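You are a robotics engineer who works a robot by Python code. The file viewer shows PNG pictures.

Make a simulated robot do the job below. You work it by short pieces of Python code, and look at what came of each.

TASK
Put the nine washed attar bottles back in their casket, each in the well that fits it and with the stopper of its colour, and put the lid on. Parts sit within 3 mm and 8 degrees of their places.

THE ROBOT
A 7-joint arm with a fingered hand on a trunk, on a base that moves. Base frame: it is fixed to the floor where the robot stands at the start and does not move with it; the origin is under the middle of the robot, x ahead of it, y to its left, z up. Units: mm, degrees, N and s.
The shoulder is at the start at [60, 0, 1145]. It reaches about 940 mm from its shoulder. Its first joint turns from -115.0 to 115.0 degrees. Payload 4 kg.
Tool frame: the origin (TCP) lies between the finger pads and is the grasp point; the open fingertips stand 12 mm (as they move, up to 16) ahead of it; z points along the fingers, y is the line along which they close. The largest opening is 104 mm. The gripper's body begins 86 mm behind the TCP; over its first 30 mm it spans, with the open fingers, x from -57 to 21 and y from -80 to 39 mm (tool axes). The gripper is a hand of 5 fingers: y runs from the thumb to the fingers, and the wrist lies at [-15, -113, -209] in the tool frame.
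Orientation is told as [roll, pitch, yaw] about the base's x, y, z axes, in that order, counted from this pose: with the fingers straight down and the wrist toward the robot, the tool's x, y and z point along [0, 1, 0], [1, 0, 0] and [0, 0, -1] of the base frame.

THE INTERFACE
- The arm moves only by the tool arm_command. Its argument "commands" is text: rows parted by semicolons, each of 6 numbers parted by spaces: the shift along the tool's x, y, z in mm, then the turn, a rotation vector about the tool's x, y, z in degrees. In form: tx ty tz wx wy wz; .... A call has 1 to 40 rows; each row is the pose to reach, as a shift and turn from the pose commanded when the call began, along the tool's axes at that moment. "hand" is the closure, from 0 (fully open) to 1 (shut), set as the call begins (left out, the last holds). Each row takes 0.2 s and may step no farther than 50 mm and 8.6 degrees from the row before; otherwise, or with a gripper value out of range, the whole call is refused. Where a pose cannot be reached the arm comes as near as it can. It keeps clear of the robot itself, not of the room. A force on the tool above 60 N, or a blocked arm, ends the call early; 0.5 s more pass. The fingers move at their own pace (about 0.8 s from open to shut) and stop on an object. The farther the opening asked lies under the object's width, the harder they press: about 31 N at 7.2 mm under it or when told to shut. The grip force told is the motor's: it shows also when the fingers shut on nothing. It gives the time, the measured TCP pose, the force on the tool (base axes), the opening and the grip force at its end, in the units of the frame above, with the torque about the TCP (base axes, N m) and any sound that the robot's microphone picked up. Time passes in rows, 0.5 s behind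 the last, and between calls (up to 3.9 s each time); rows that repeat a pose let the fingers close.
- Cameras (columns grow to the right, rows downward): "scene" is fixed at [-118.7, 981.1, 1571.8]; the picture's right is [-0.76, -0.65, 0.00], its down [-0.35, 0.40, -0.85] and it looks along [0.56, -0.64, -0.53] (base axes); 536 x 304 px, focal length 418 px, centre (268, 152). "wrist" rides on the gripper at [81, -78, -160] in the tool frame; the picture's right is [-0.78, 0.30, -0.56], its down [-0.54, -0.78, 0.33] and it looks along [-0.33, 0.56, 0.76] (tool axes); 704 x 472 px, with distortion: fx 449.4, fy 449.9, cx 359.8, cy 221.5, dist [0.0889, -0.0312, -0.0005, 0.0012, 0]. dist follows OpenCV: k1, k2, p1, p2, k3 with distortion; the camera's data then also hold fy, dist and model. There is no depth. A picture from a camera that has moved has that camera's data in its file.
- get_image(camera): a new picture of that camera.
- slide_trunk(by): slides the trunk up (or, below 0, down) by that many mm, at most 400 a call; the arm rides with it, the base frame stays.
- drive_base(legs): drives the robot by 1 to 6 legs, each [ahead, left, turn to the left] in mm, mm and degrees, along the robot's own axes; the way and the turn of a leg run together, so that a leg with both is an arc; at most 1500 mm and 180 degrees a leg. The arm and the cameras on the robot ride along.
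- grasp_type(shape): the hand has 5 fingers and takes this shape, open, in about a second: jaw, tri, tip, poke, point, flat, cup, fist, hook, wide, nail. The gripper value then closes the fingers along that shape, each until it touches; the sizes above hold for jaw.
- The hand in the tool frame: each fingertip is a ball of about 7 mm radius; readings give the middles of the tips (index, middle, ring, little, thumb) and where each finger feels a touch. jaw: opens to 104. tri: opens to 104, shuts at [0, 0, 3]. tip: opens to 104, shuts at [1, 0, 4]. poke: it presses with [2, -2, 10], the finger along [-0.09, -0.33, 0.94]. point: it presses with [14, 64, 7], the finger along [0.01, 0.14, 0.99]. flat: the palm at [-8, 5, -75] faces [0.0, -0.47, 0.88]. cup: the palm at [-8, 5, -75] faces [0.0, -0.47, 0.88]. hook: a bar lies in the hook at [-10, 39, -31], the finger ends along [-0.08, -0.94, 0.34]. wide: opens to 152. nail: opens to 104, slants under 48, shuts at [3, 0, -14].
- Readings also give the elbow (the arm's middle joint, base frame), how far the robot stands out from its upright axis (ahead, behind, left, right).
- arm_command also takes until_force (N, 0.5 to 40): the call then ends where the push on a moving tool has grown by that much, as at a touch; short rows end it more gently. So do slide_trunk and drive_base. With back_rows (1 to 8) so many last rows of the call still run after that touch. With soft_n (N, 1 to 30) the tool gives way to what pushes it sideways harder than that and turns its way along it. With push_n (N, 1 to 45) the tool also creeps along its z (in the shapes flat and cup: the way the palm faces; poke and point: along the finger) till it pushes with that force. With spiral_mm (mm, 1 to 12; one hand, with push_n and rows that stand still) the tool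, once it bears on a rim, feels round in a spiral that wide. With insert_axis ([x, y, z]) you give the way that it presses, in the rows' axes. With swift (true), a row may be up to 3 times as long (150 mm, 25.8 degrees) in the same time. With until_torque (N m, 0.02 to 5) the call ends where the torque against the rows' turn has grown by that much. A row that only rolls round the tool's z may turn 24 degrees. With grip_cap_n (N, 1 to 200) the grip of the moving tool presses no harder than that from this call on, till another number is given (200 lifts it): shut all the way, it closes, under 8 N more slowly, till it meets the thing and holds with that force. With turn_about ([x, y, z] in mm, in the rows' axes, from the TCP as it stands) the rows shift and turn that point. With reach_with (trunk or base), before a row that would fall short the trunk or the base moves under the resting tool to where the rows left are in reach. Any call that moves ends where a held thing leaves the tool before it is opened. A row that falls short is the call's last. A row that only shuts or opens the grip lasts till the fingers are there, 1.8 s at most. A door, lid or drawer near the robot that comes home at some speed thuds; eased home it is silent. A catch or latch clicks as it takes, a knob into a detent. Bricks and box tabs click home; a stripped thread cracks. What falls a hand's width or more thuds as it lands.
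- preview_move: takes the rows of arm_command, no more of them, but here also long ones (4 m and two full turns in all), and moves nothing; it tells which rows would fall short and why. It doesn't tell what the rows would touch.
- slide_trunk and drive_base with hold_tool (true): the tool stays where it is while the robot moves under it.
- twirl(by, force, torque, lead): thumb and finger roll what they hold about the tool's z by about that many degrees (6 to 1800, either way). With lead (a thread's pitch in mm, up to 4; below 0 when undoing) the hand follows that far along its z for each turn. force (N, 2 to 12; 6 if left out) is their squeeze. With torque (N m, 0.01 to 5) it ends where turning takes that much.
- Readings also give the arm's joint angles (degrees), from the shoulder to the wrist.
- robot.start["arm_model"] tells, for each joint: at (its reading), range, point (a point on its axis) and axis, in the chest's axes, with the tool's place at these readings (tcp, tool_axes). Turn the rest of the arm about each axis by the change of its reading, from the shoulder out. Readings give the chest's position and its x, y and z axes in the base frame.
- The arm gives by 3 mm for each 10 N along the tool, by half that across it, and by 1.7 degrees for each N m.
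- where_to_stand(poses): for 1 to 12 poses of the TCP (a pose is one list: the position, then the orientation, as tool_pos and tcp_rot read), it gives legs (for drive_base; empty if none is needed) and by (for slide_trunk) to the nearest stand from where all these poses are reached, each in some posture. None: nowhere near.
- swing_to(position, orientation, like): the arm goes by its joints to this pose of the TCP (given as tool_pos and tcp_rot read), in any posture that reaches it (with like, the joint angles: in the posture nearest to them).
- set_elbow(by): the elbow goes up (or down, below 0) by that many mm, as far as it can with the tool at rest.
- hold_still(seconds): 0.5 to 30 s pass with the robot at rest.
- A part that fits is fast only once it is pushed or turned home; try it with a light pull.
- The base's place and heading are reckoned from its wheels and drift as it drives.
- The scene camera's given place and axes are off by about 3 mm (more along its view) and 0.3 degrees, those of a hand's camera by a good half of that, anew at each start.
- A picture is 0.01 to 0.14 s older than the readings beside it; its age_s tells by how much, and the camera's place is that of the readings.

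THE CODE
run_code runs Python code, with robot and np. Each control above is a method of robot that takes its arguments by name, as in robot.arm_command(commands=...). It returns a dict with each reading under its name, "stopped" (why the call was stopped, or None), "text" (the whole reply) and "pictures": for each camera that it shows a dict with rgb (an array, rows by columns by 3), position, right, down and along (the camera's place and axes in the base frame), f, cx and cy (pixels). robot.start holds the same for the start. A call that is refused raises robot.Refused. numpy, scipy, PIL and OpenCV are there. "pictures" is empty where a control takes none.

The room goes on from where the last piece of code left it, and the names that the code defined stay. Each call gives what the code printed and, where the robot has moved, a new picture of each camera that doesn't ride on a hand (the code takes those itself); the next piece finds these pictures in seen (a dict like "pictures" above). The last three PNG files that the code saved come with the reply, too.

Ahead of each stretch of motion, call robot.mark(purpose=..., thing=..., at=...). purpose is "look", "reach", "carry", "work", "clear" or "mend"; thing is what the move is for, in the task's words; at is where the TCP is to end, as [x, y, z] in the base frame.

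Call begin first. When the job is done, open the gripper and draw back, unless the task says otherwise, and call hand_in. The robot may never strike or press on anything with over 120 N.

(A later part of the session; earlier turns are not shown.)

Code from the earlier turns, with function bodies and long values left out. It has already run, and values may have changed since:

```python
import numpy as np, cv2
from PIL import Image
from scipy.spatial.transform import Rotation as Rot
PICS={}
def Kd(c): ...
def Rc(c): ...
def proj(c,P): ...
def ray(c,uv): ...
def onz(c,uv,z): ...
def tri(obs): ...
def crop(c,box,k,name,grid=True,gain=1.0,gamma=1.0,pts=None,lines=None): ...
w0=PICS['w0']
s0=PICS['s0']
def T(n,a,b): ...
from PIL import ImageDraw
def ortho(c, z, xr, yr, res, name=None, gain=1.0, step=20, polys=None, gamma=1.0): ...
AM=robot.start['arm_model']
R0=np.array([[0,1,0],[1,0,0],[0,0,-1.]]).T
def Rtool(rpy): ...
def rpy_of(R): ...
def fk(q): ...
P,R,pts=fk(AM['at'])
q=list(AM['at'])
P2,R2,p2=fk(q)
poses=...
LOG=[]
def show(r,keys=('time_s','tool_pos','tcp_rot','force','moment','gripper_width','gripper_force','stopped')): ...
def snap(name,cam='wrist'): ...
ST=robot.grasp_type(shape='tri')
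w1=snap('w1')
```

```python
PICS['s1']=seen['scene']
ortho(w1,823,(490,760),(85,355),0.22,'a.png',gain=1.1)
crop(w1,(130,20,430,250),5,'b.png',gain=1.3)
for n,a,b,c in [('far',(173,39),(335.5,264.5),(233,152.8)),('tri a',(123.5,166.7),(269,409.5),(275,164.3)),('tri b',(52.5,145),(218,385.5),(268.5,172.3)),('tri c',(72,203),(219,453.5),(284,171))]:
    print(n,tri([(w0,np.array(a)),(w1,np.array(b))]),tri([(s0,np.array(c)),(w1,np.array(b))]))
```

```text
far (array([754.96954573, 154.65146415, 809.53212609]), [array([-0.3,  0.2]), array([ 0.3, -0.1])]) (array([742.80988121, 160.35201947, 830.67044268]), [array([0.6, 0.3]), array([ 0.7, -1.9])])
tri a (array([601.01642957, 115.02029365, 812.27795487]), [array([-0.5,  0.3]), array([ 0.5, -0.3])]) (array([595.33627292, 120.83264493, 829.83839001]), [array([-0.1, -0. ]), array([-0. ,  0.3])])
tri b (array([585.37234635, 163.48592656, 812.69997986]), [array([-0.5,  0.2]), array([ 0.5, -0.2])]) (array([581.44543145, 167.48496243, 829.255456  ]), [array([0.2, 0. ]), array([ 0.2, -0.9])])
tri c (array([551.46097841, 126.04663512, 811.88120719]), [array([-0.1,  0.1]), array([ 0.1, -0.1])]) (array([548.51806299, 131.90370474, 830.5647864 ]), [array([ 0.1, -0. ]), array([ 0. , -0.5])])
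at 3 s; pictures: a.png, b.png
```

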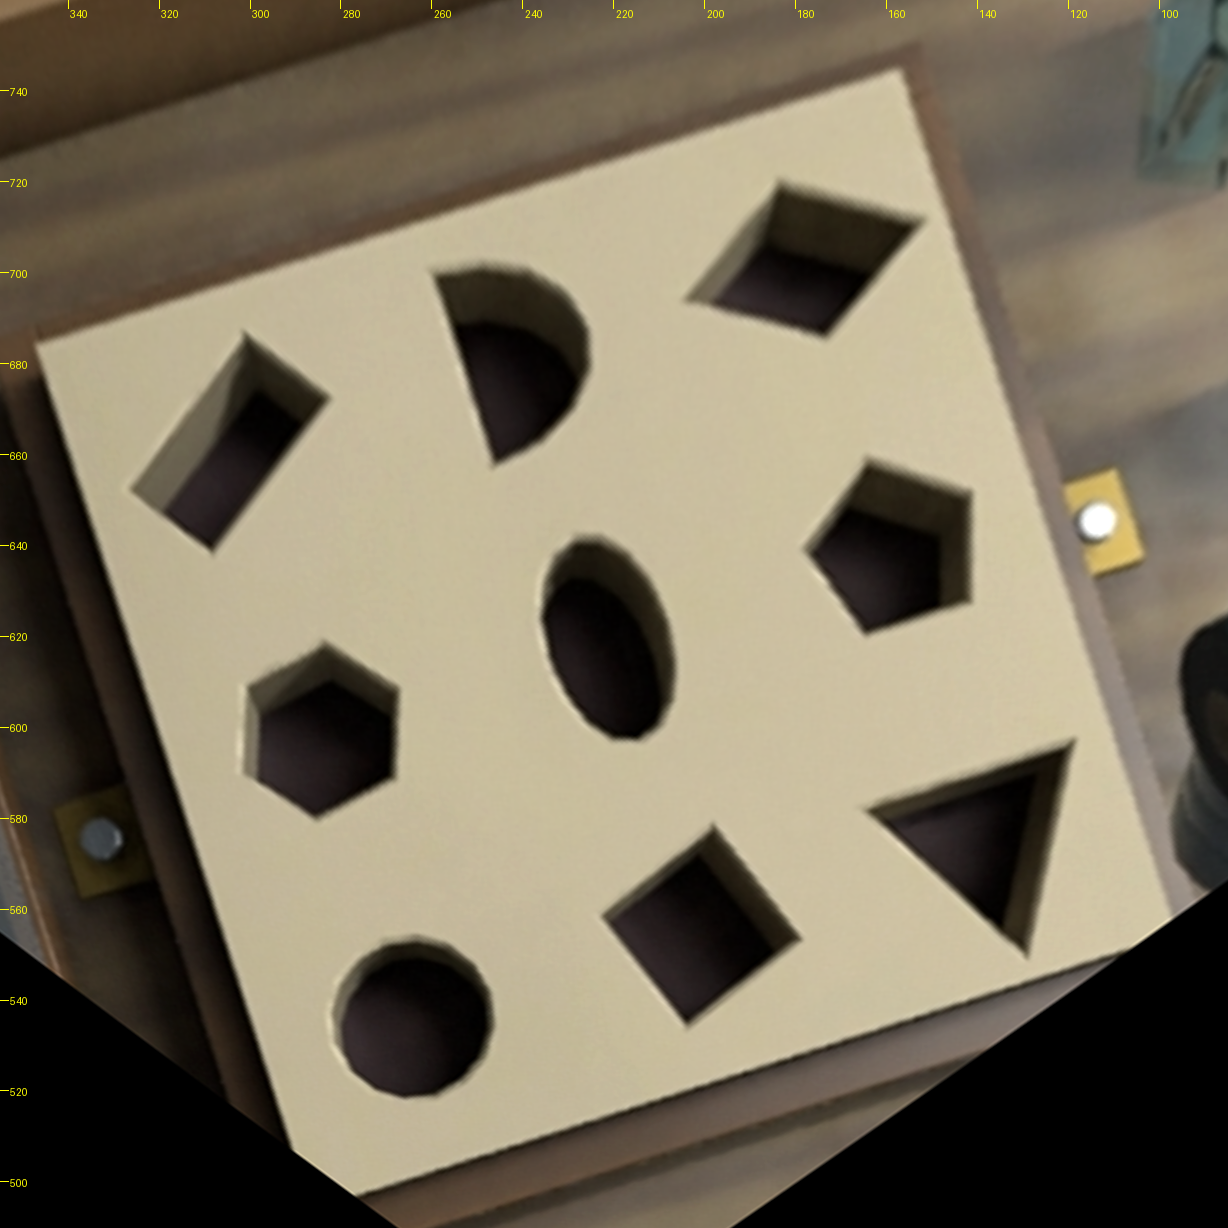

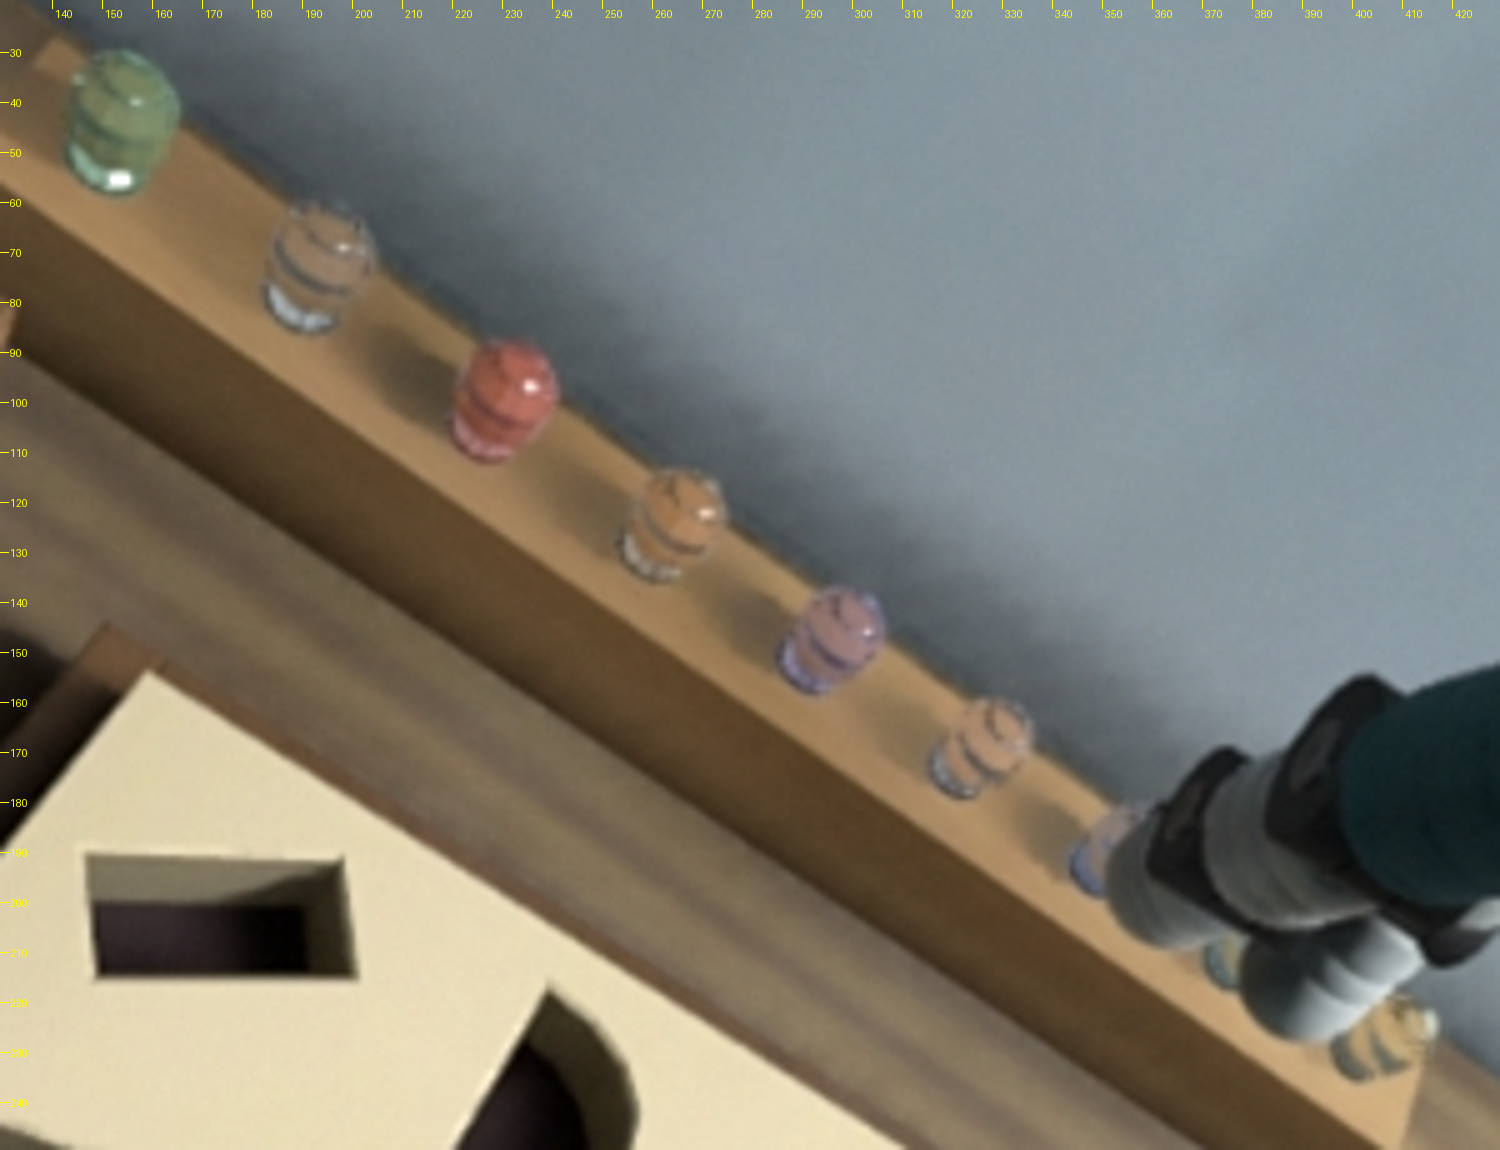

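```python
from scipy.spatial.transform import Slerp
from scipy.ndimage import gaussian_filter1d
def cur(): return np.array(ST['tool_pos'],float),Rtool(ST['tcp_rot'])
def mkrows(wps,v=38.,w=7.0,blend=25.,start=None,ease=True,nmin=2,endslow=1.0):
    P0,Rs=cur() if start is None else start
    Ps=[P0]+[np.array(a,float) for a,b in wps]
    Rr=[Rs]+[(Rtool(b) if np.ndim(b)==1 else (Rtool([0,0,b]) if np.ndim(b)==0 else b)) for a,b in wps]
    rots=Rot.from_matrix(np.array(Rr))
    seg=[max(np.linalg.norm(Ps[i+1]-Ps[i])/v,np.degrees((rots[i].inv()*rots[i+1]).magnitude())/w,1e-4) for i in range(len(wps))]
    T=np.r_[0,np.cumsum(seg)]
    N=600; tt=np.linspace(0,T[-1],N)
    PP=np.stack([np.interp(tt,T,[p[k] for p in Ps]) for k in range(3)],1)
    RV=(rots[0].inv()*Slerp(T,rots)(tt)).as_rotvec()
    if len(wps)>1 and blend>0:
        sg=blend/v/T[-1]*N/2.; pad=int(4*sg)+1; pad=min(pad,N-1)
        def sm(A):
            B=np.r_[2*A[0]-A[pad:0:-1],A,2*A[-1]-A[-2:-pad-2:-1]]
            return gaussian_filter1d(B,sg,axis=0)[pad:pad+N]
        PP=sm(PP); RV=sm(RV)
    if ease:
        n=max(nmin,int(np.ceil(T[-1]+1.5*endslow+0.5)))
        u=(np.arange(n)+.5)
        wt=np.minimum(1,np.minimum((u+.35)/1.6,(n-u+.2)/(1.9*endslow)))
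        while wt.sum()<T[-1]:
            n+=1; u=np.arange(n)+.5; wt=np.minimum(1,np.minimum((u+.35)/1.6,(n-u+.2)/(1.9*endslow)))
        s=np.cumsum(wt)/wt.sum()
    else:
        n=max(1,int(np.ceil(T[-1]))); s=np.arange(1,n+1)/n
    rows=[]
    for x in s:
        P=np.array([np.interp(x*T[-1],tt,PP[:,k]) for k in range(3)])
        rv=np.array([np.interp(x*T[-1],tt,RV[:,k]) for k in range(3)])
        rows.append(np.r_[Rs.T@(P-P0),np.degrees(rv)])
    return np.array(rows)
def rowtxt(rows): return '; '.join(' '.join('%.2f'%x for x in r) for r in rows)
def cmd(rows,**kw):
    global ST
    ST=robot.arm_command(commands=rowtxt(rows),**kw); LOG.append({k:v for k,v in ST.items() if k!='pictures'}); return ST
def go(wps,hand=None,v=38.,w=7.0,blend=25.,ease=True,endslow=1.0,verbose=True,**kw):
    rows=mkrows(wps,v,w,blend,ease=ease,endslow=endslow)
    if hand is not None: kw['hand']=hand
    cmd(rows,**kw)
    if verbose: show(ST)
    return ST
def prev(wps,**kw):
    print(robot.preview_move(commands=rowtxt(mkrows(wps,**kw)))['text'])
prev([([600,70,1010],17.8),([622,-80,960],17.8)])
robot.mark(purpose='reach',thing='blue square bottle',at=[630,-91,845])
go([([600,80,1010],17.8)],hand=0.66); print(ST['text'])
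w2=snap('w2'); crop(w2,(0,0,704,472),2,'a.png',gain=1.2)
go([([622,-80,955],17.8)]); print(ST['text'])
w3=snap('w3'); crop(w3,(0,0,704,472),2,'b.png',gain=1.2)
```

```text
every row is in reach
fingertips at the last pose, as now bent (base frame): [[673.0, -55.0, 958.0], [679.0, -71.0, 957.0], [620.0, -107.0, 1012.0], [623.0, -118.0, 1016.0], [564.0, -99.0, 959.0]]
{'time_s': 4.5, 'tool_pos': [599.7, 79.4, 1010.4], 'tcp_rot': [0.0, 0.0, 17.8], 'force': [-0.9, -0.4, -0.1], 'moment': [-0.01, 0.01, 0.02], 'gripper_width': 35.9, 'gripper_force': 0.0, 'stopped': None}
time_s: 4.5
tool_pos: [599.7, 79.4, 1010.4]
tcp_rot: [0.0, 0.0, 17.8]
force: [-0.9, -0.4, -0.1]
moment: [-0.01, 0.01, 0.02]
gripper_width: 35.9
gripper_force: 0.0
shape: tri
fingertips: [[9.3, 23.8, 3.4], [-9.2, 25.0, 3.6], [-24.8, -7.2, -55.5], [-37.7, -9.0, -62.2], [-0.3, -24.2, 3.7]]
joint angles: [71.2, 22.2, 50.2, 123.1, -2.2, 8.7, -26.2]
elbow: [255.2, -23.9, 1468.5]
joints allow a turn about the tool's z of: [10.0, -200.0]
trunk travel left (down, up): [-725.0, 265.0]
robot x, y, heading: [117.7, 65.3, 17.6]
stands out: [524.0, 276.0, 276.0, 276.0]
chest position: [119.8, 64.7, 1145.5]
chest axes: [[0.9523, 0.3051, -0.0009], [-0.3051, 0.9523, 0.0], [0.0008, 0.0003, 1.0]]
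{'time_s': 7.3, 'tool_pos': [619.8, -81.1, 956.1], 'tcp_rot': [0.0, 0.0, 17.8], 'force': [-0.6, -0.3, 0.1], 'moment': [-0.01, 0.02, 0.01], 'gripper_width': 36.6, 'gripper_force': 0.0, 'stopped': None}
time_s: 7.3
tool_pos: [619.8, -81.1, 956.1]
tcp_rot: [0.0, 0.0, 17.8]
force: [-0.6, -0.3, 0.1]
moment: [-0.01, 0.02, 0.01]
gripper_width: 36.6
gripper_force: 0.0
shape: tri
fingertips: [[9.1, 24.4, 3.4], [-9.2, 25.0, 3.6], [-24.8, -7.2, -55.5], [-37.7, -9.0, -62.2], [-0.4, -26.3, 3.6]]
joint angles: [89.0, 43.9, 50.6, 110.0, -11.7, 15.0, -44.1]
elbow: [254.2, -147.3, 1395.4]
joints allow a turn about the tool's z of: [240.0, -170.0]
trunk travel left (down, up): [-725.0, 265.0]
robot x, y, heading: [117.7, 65.3, 17.6]
stands out: [495.0, 276.0, 276.0, 364.0]
chest position: [119.6, 64.5, 1144.4]
chest axes: [[0.9523, 0.3051, -0.0006], [-0.3051, 0.9523, 0.0007], [0.0008, -0.0005, 1.0]]
at 7 s; pictures: scene, a.png, b.png
```

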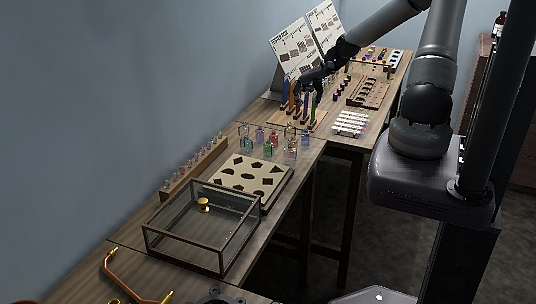

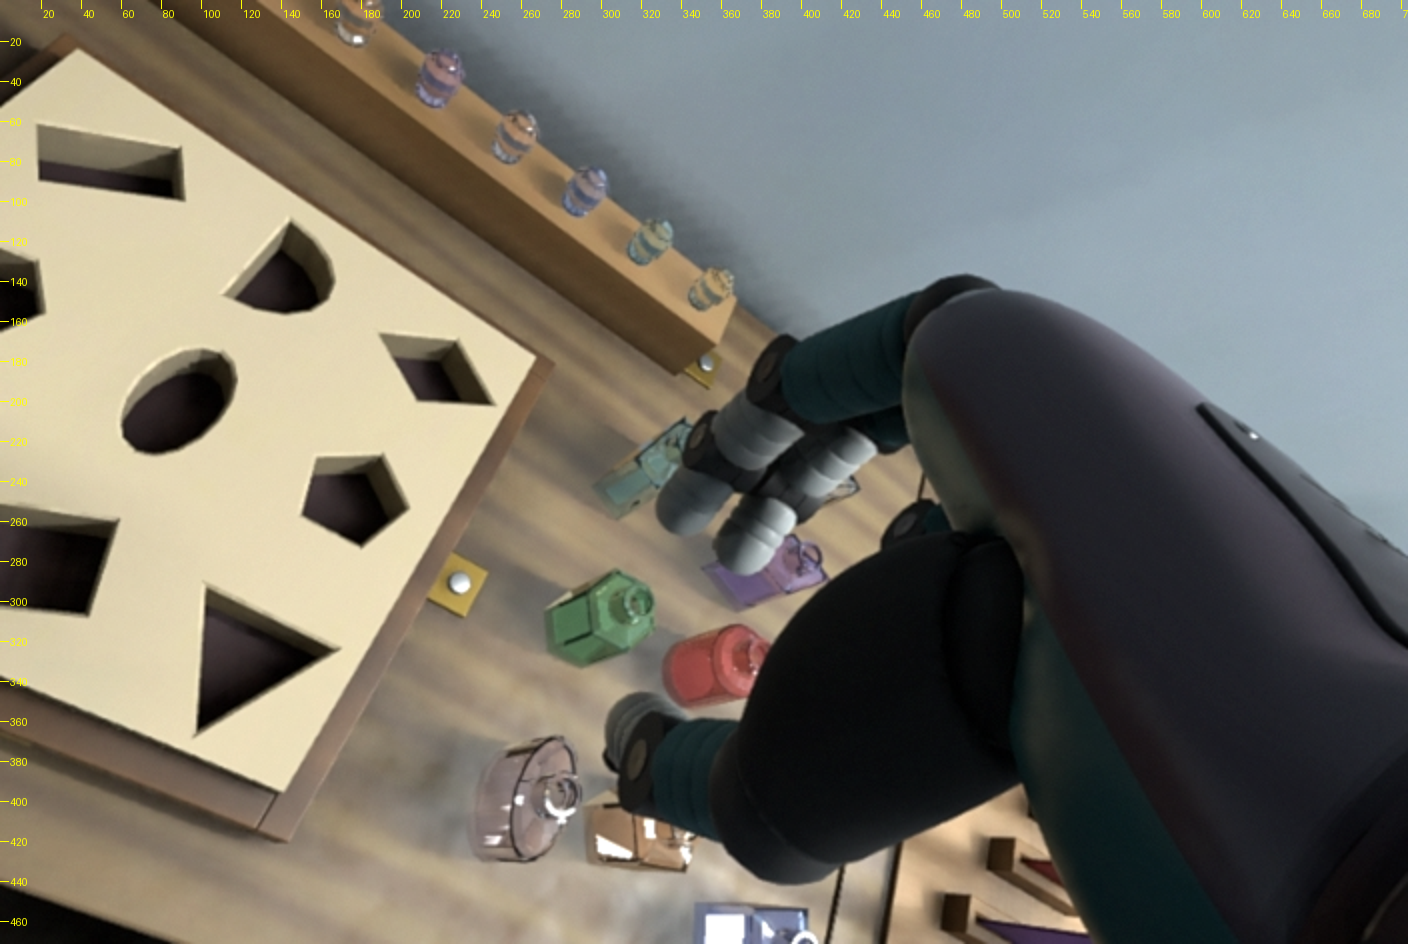

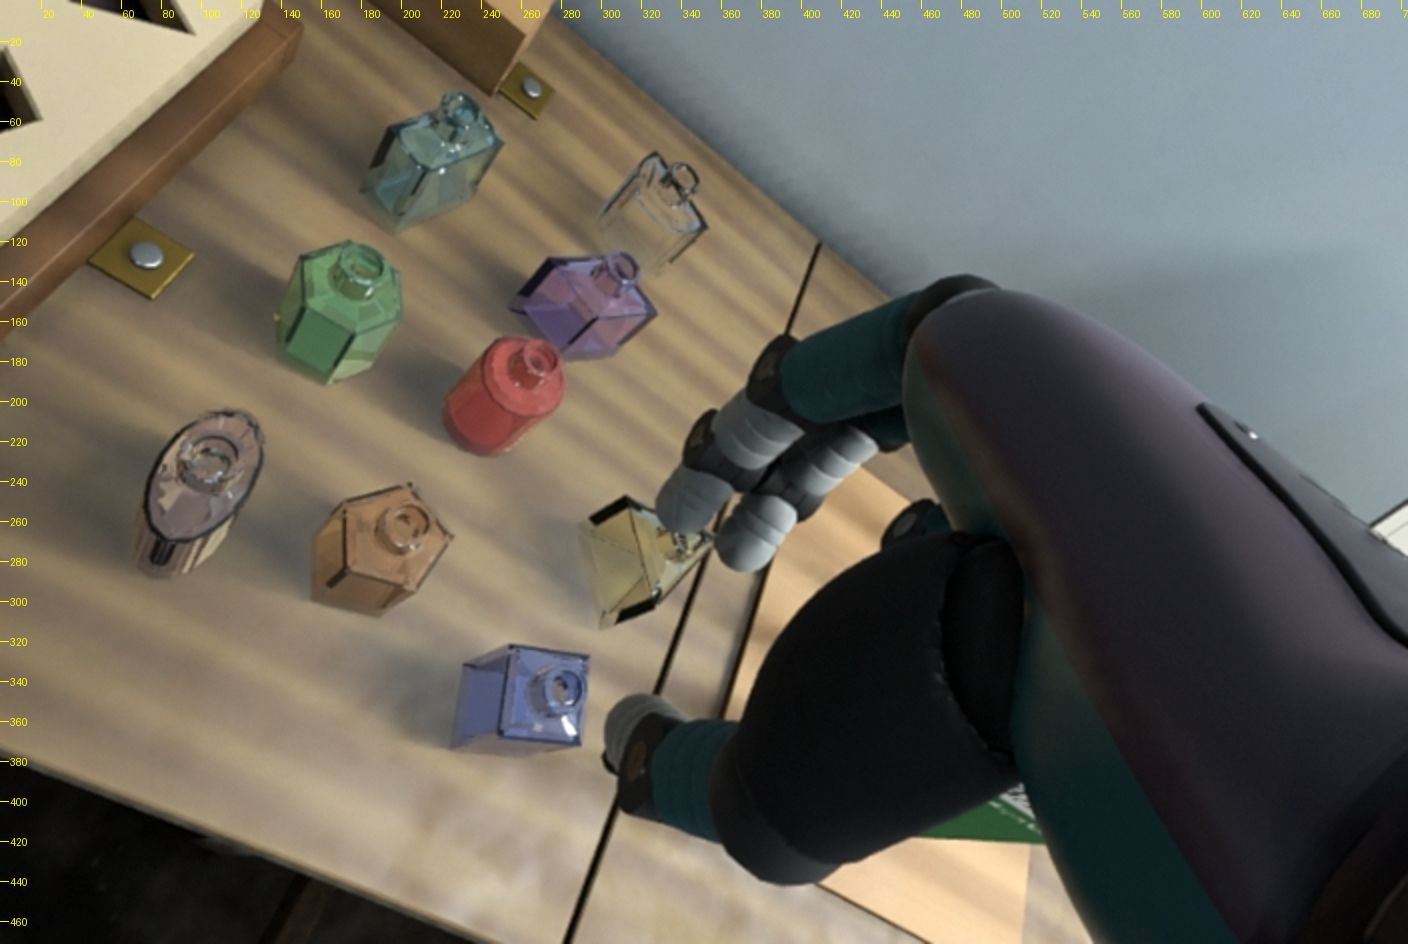

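```python
crop(w2,(85,210,245,400),7,'a.png',gain=1.0)
crop(w3,(140,220,370,390),6,'b.png',gain=1.4)
crop(w3,(125,30,365,240),6,'c.png',gain=1.4)
for n in ['w0','w1','w2','w3']:
    c=PICS[n]; R=Rtool(c['tcp_rot']); print(n,(R.T@(c['position']-c['tool_pos'])).round(2),(Rc(c)@R).round(4).ravel())
```

```text
w0 [  81.65  -76.54 -160.96] [-0.7738  0.2987 -0.5586 -0.5379 -0.7755  0.3305 -0.3345  0.5562  0.7608]
w1 [  79.26  -76.65 -161.64] [-0.7759  0.2974 -0.5563 -0.5352 -0.7773  0.3308 -0.334   0.5544  0.7623]
w2 [  78.98  -75.89 -161.3 ] [-0.7763  0.296  -0.5566 -0.5345 -0.7772  0.3322 -0.3343  0.5553  0.7615]
w3 [  79.54  -76.34 -159.  ] [-0.7765  0.2956 -0.5564 -0.5337 -0.7781  0.3314 -0.335   0.5543  0.762 ]
at 7 s; pictures: a.png, b.png, c.png
```

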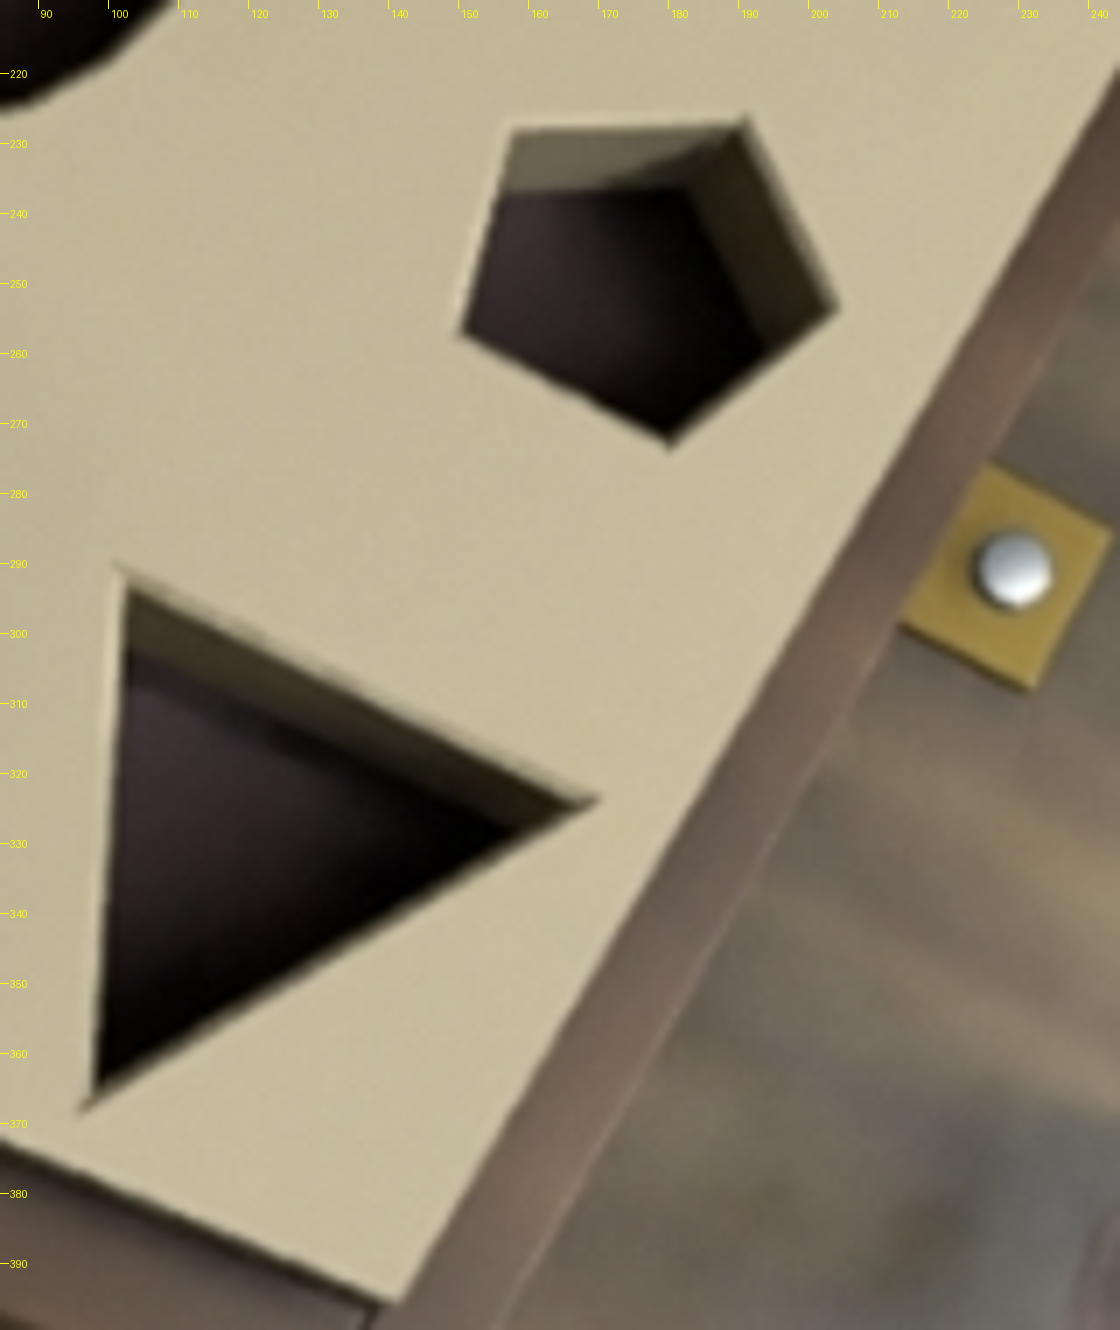

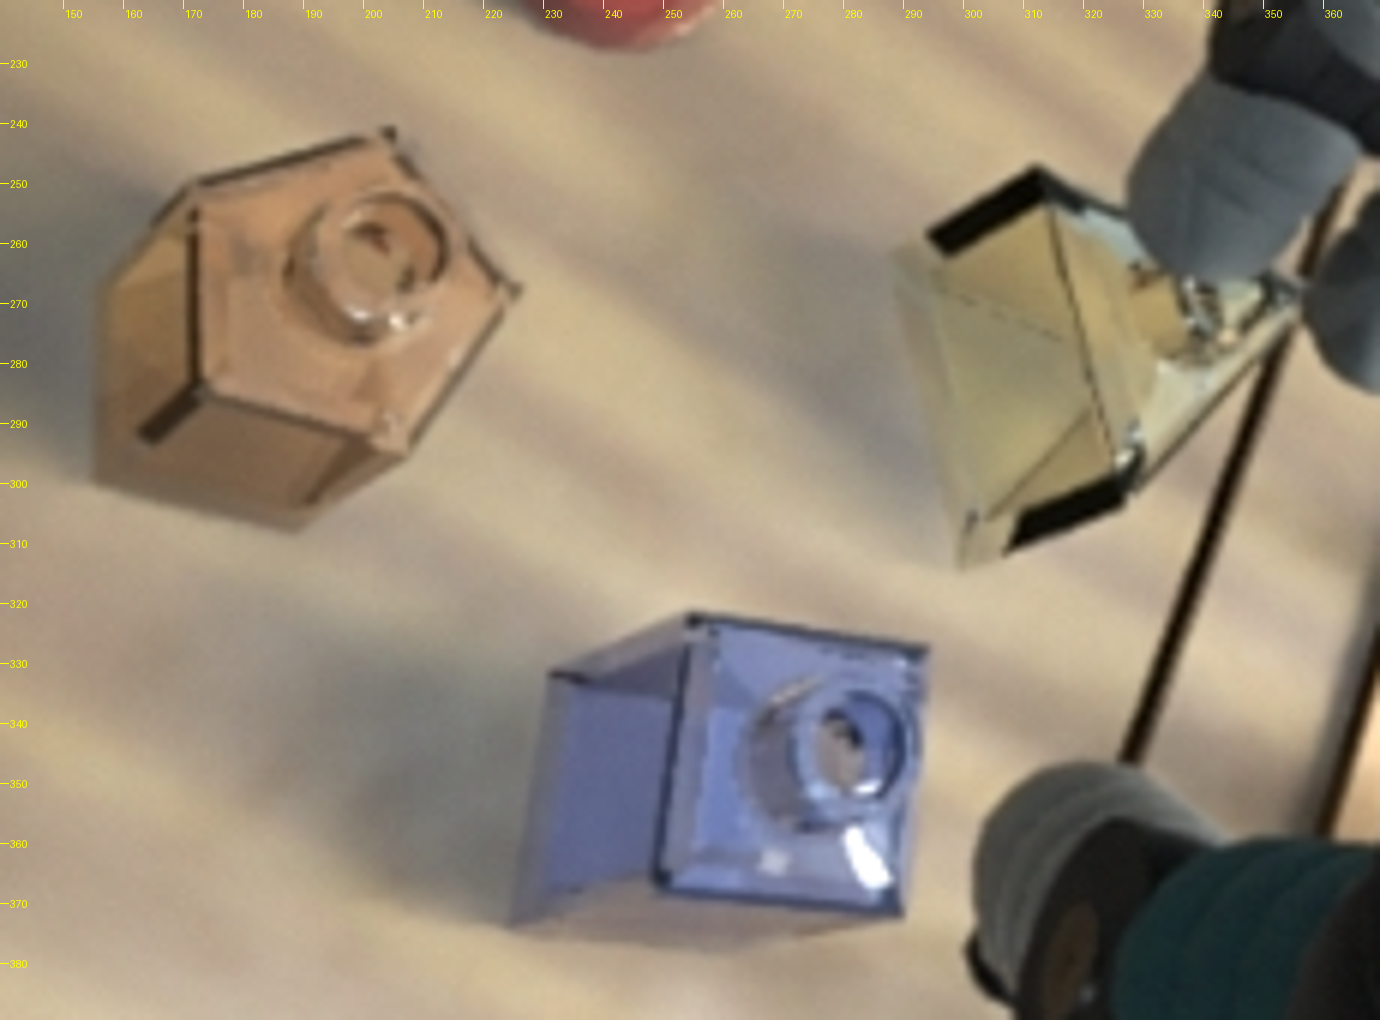

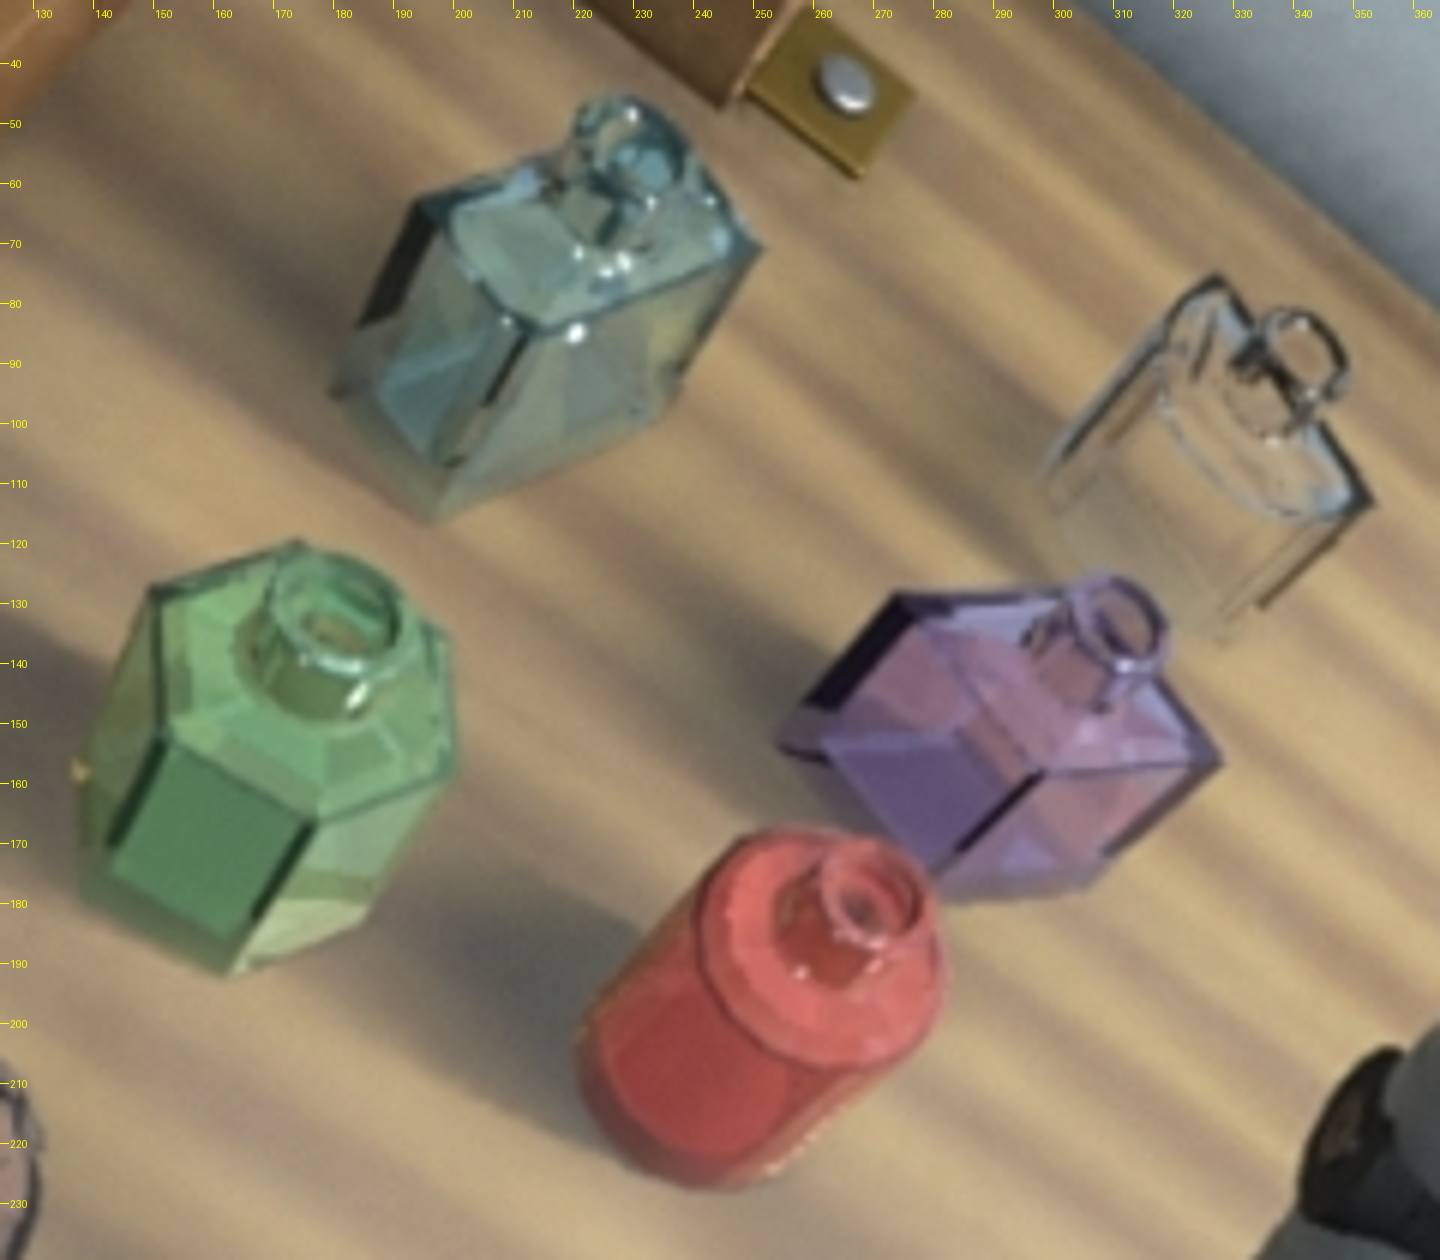

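```python
ST=robot.hold_still(seconds=0.5); print(ST['text'])
c=snap('w3b'); R=Rtool(c['tcp_rot']); print(c['position'],w3['position'],(R.T@(c['position']-c['tool_pos'])).round(2),(Rc(c)@R).round(4).ravel())
def shift(a,b,box):
    x0,y0,x1,y1=box
    A=cv2.cvtColor(a['rgb'],cv2.COLOR_RGB2GRAY)[y0:y1,x0:x1].astype(np.float32);B=cv2.cvtColor(b['rgb'],cv2.COLOR_RGB2GRAY)[y0:y1,x0:x1].astype(np.float32)
    M=np.eye(2,3,dtype=np.float32); cc,M=cv2.findTransformECC(A,B,M,cv2.MOTION_TRANSLATION,(3,100,1e-6),None,3); return M[:,2],cc
print(shift(w3,c,(140,220,290,390)),shift(w3,c,(20,20,200,200)))
print(list(ST.keys()))
def fkbase(st):
    P,R,pts=fk(st['joint angles']); A=np.array(st['chest axes']).T; o=np.array(st['chest position'])
    return o+A@P, A@R, [o+A@p for p in pts]
for n in ['w1','w2','w3','w3b']:
    st=PICS[n]['st']; P,R,_=fkbase(st); print(n,(P-st['tool_pos']).round(1),rpy_of(R).round(2),(R.T@(PICS[n]['position']-P)).round(1))
```

```text
time_s: 7.8
tool_pos: [619.8, -81.1, 956.2]
tcp_rot: [0.0, 0.0, 17.8]
force: [-0.3, 0.2, 0.1]
mean force: [0.01, 0.2, 0.08]
moment: [0.0, -0.02, 0.02]
gripper_width: 36.6
gripper_force: 0.1
shape: tri
fingertips: [[9.1, 24.4, 3.4], [-9.2, 25.0, 3.6], [-24.8, -7.2, -55.5], [-37.7, -9.0, -62.2], [-0.4, -26.3, 3.6]]
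joint angles: [89.0, 43.8, 50.6, 110.0, -11.7, 15.1, -44.1]
elbow: [254.2, -147.3, 1395.4]
trunk travel left (down, up): [-725.0, 265.0]
robot x, y, heading: [117.7, 65.3, 17.6]
stands out: [495.0, 276.0, 276.0, 364.0]
chest position: [119.7, 64.5, 1144.4]
chest axes: [[0.9523, 0.3051, -0.0006], [-0.3051, 0.9523, 0.0007], [0.0008, -0.0005, 1.0]]
[ 522.8  -28.7 1115.3] [ 522.8  -28.7 1115.1] [  79.54  -76.34 -159.1 ] [-0.7767  0.2957 -0.5562 -0.5336 -0.7781  0.3315 -0.3347  0.5542  0.7621]
(array([0.13768946, 0.04517003], dtype=float32), 0.9973384773658535) (array([0.2111569, 0.1741373], dtype=float32), 0.9974698370280262)
['stopped', 'text', 'time_s', 'tool_pos', 'tcp_rot', 'force', 'mean force', 'moment', 'gripper_width', 'gripper_force', 'shape', 'fingertips', 'joint angles', 'elbow', 'trunk travel left (down, up)', 'robot x, y, heading', 'stands out', 'chest position', 'chest axes', 'pictures']
w1 [-1.5 -1.3  1.5] [-0.05  0.07 17.82] [  80.2  -75.  -160. ]
w2 [ 0.  -1.9  2. ] [ 0.02  0.04 17.73] [  80.8  -75.6 -159.3]
w3 [-0.1  0.4 -0. ] [ 0.03  0.03 17.81] [  79.3  -76.4 -158.9]
w3b [-0.3  0.2  0.3] [-1.000e-02  1.000e-01  1.786e+01] [  79.3  -76.3 -158.7]
at 8 s; pictures: scene
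```

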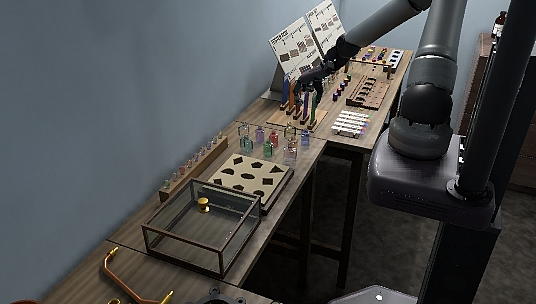

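```python
from scipy.ndimage import map_coordinates, gaussian_filter
def rot2(a):
    a=np.radians(a); return np.array([[np.cos(a),-np.sin(a)],[np.sin(a),np.cos(a)]])
def ngon(n,r,ph=0):
    t=np.radians(ph)+2*np.pi*np.arange(n)/n; return np.c_[r*np.cos(t),r*np.sin(t)]
def outline(kind,s):
    if kind=='rect': a,b=s; return np.array([[a,b],[-a,b],[-a,-b],[a,-b]],float)
    if kind=='square': a=s[0]; return np.array([[a,a],[-a,a],[-a,-a],[a,-a]],float)
    if kind=='rhomb': a,b=s; return np.array([[a,0],[0,b],[-a,0],[0,-b]],float)
    if kind=='tri': return ngon(3,s[0])
    if kind=='pent': return ngon(5,s[0])
    if kind=='hex': return ngon(6,s[0])
    if kind=='round': return ngon(32,s[0])
    if kind=='oval': return ngon(32,1)*np.array(s)
    if kind=='half':   # origin: middle of the chord; +x toward the bulge
        a,b=s; t=np.linspace(-np.pi/2,np.pi/2,17); return np.c_[b*np.cos(t),a*np.sin(t)]
def poly(kind,par): return outline(kind,par[3:])@rot2(par[2]).T+np.array(par[:2])
def o2w(uv,z):
    uv=np.array(uv,float); P=np.c_[760-uv[:,1]*.22,355-uv[:,0]*.22,np.full(len(uv),823.)]
    return onz(w1,proj(w1,P),z)[:,:2]
zz=813
raw={'rect':[(245,331),(331,398),(213,553),(129,488)],'rhomb':[(780,180),(926,218),(826,339),(682,300)],
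'hex':[(326,642),(400,688),(397,778),(317,820),(243,775),(246,686)],'pent':[(868,457),(972,491),(972,602),(866,635),(803,549)],
'square':[(714,824),(802,938),(687,1027),(601,916)],'tri':[(863,809),(1076,739),(1028,958)],'half':[(431,271),(494,467),(591,335)],'oval':[(572,539),(644,738)],'round':[(330,1017),(494,1017)]}
WELL={}
ang=lambda d:np.degrees(np.arctan2(d[1],d[0]))
for k,v in raw.items():
    P=o2w(v,zz); c=P.mean(0); nr=np.linalg.norm
    if k=='rect': WELL[k]=[*c,ang(P[1]-P[2]),nr(P[1]-P[2])/2-.5,nr(P[0]-P[1])/2-.5]
    if k=='square': WELL[k]=[*c,ang(P[0]-P[1]),nr(P[1]-P[2])/2-.5]
    if k=='rhomb': WELL[k]=[*c,ang(P[1]-P[3]),nr(P[1]-P[3])/2-1,nr(P[0]-P[2])/2-.7]
    if k in('hex','pent','tri'): WELL[k]=[*c,ang(P[0]-c),nr(P-c,axis=1).mean()-.8]
    if k=='half': c=P[:2].mean(0); WELL[k]=[*c,ang(P[0]-P[1])-90,nr(P[0]-P[1])/2-.7,nr(P[2]-c)-1]
    if k=='oval': WELL[k]=[*c,ang(P[0]-P[1]),nr(P[0]-P[1])/2,13.5]
    if k=='round': WELL[k]=[*c,0,nr(P[0]-P[1])/2]
P=o2w([(35,345),(902,67)],zz); a=ang(P[0]-P[1])-90; L=np.linalg.norm(P[0]-P[1])/2
INS=[*(P.mean(0)-rot2(a)@[L,0]),a,L,L]
for k,v in WELL.items(): print(k,np.round(v,1))
print(np.round(INS,1))
def p3(P,z): return np.c_[P,np.full(len(P),z)]
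def closed(P): return np.r_[P,P[:1]]
def dens(P,n=6):
    P=closed(P); return np.concatenate([np.linspace(P[i],P[i+1],n,endpoint=False) for i in range(len(P)-1)]+[P[-1:]])
def vis(c,P):
    Q=(P-c['position'])@Rc(c).T; return (Q[:,2]>10)&(np.hypot(Q[:,0],Q[:,1])<1.15*Q[:,2])
def wl(c,zw):
    out=[]
    for k,v in list(WELL.items())+[('rect',INS)]:
        P=p3(dens(poly(k,v),12),zw); m=vis(c,P)
        if m.sum()>2: out.append(proj(c,P[m]))
    return out
for n,f in (('w0','a.png'),('w1','b.png'),('w2','c.png')):
    crop(PICS[n],(0,0,352,472),3,f,lines=wl(PICS[n],zz))
```

```text
rect [667.2 306.  -37.3  21.5  11.8]
rhomb [708.5 176.5 -71.4  28.   18. ]
hex [602.  285.2  -2.9  19.3]
pent [643.7 155.6  17.4  20.3]
square [558.  199.6  37.7  15.9]
tri [578.6 134.6  78.2  28.3]
half [683.8 253.4 -72.2  22.5  29. ]
oval [623.  220.6  19.9  23.9  13.5]
round [537.6 264.8   0.   18.5]
[622.7 220.7  17.8 102.7 102.7]
at 8 s; pictures: a.png, b.png, c.png
```

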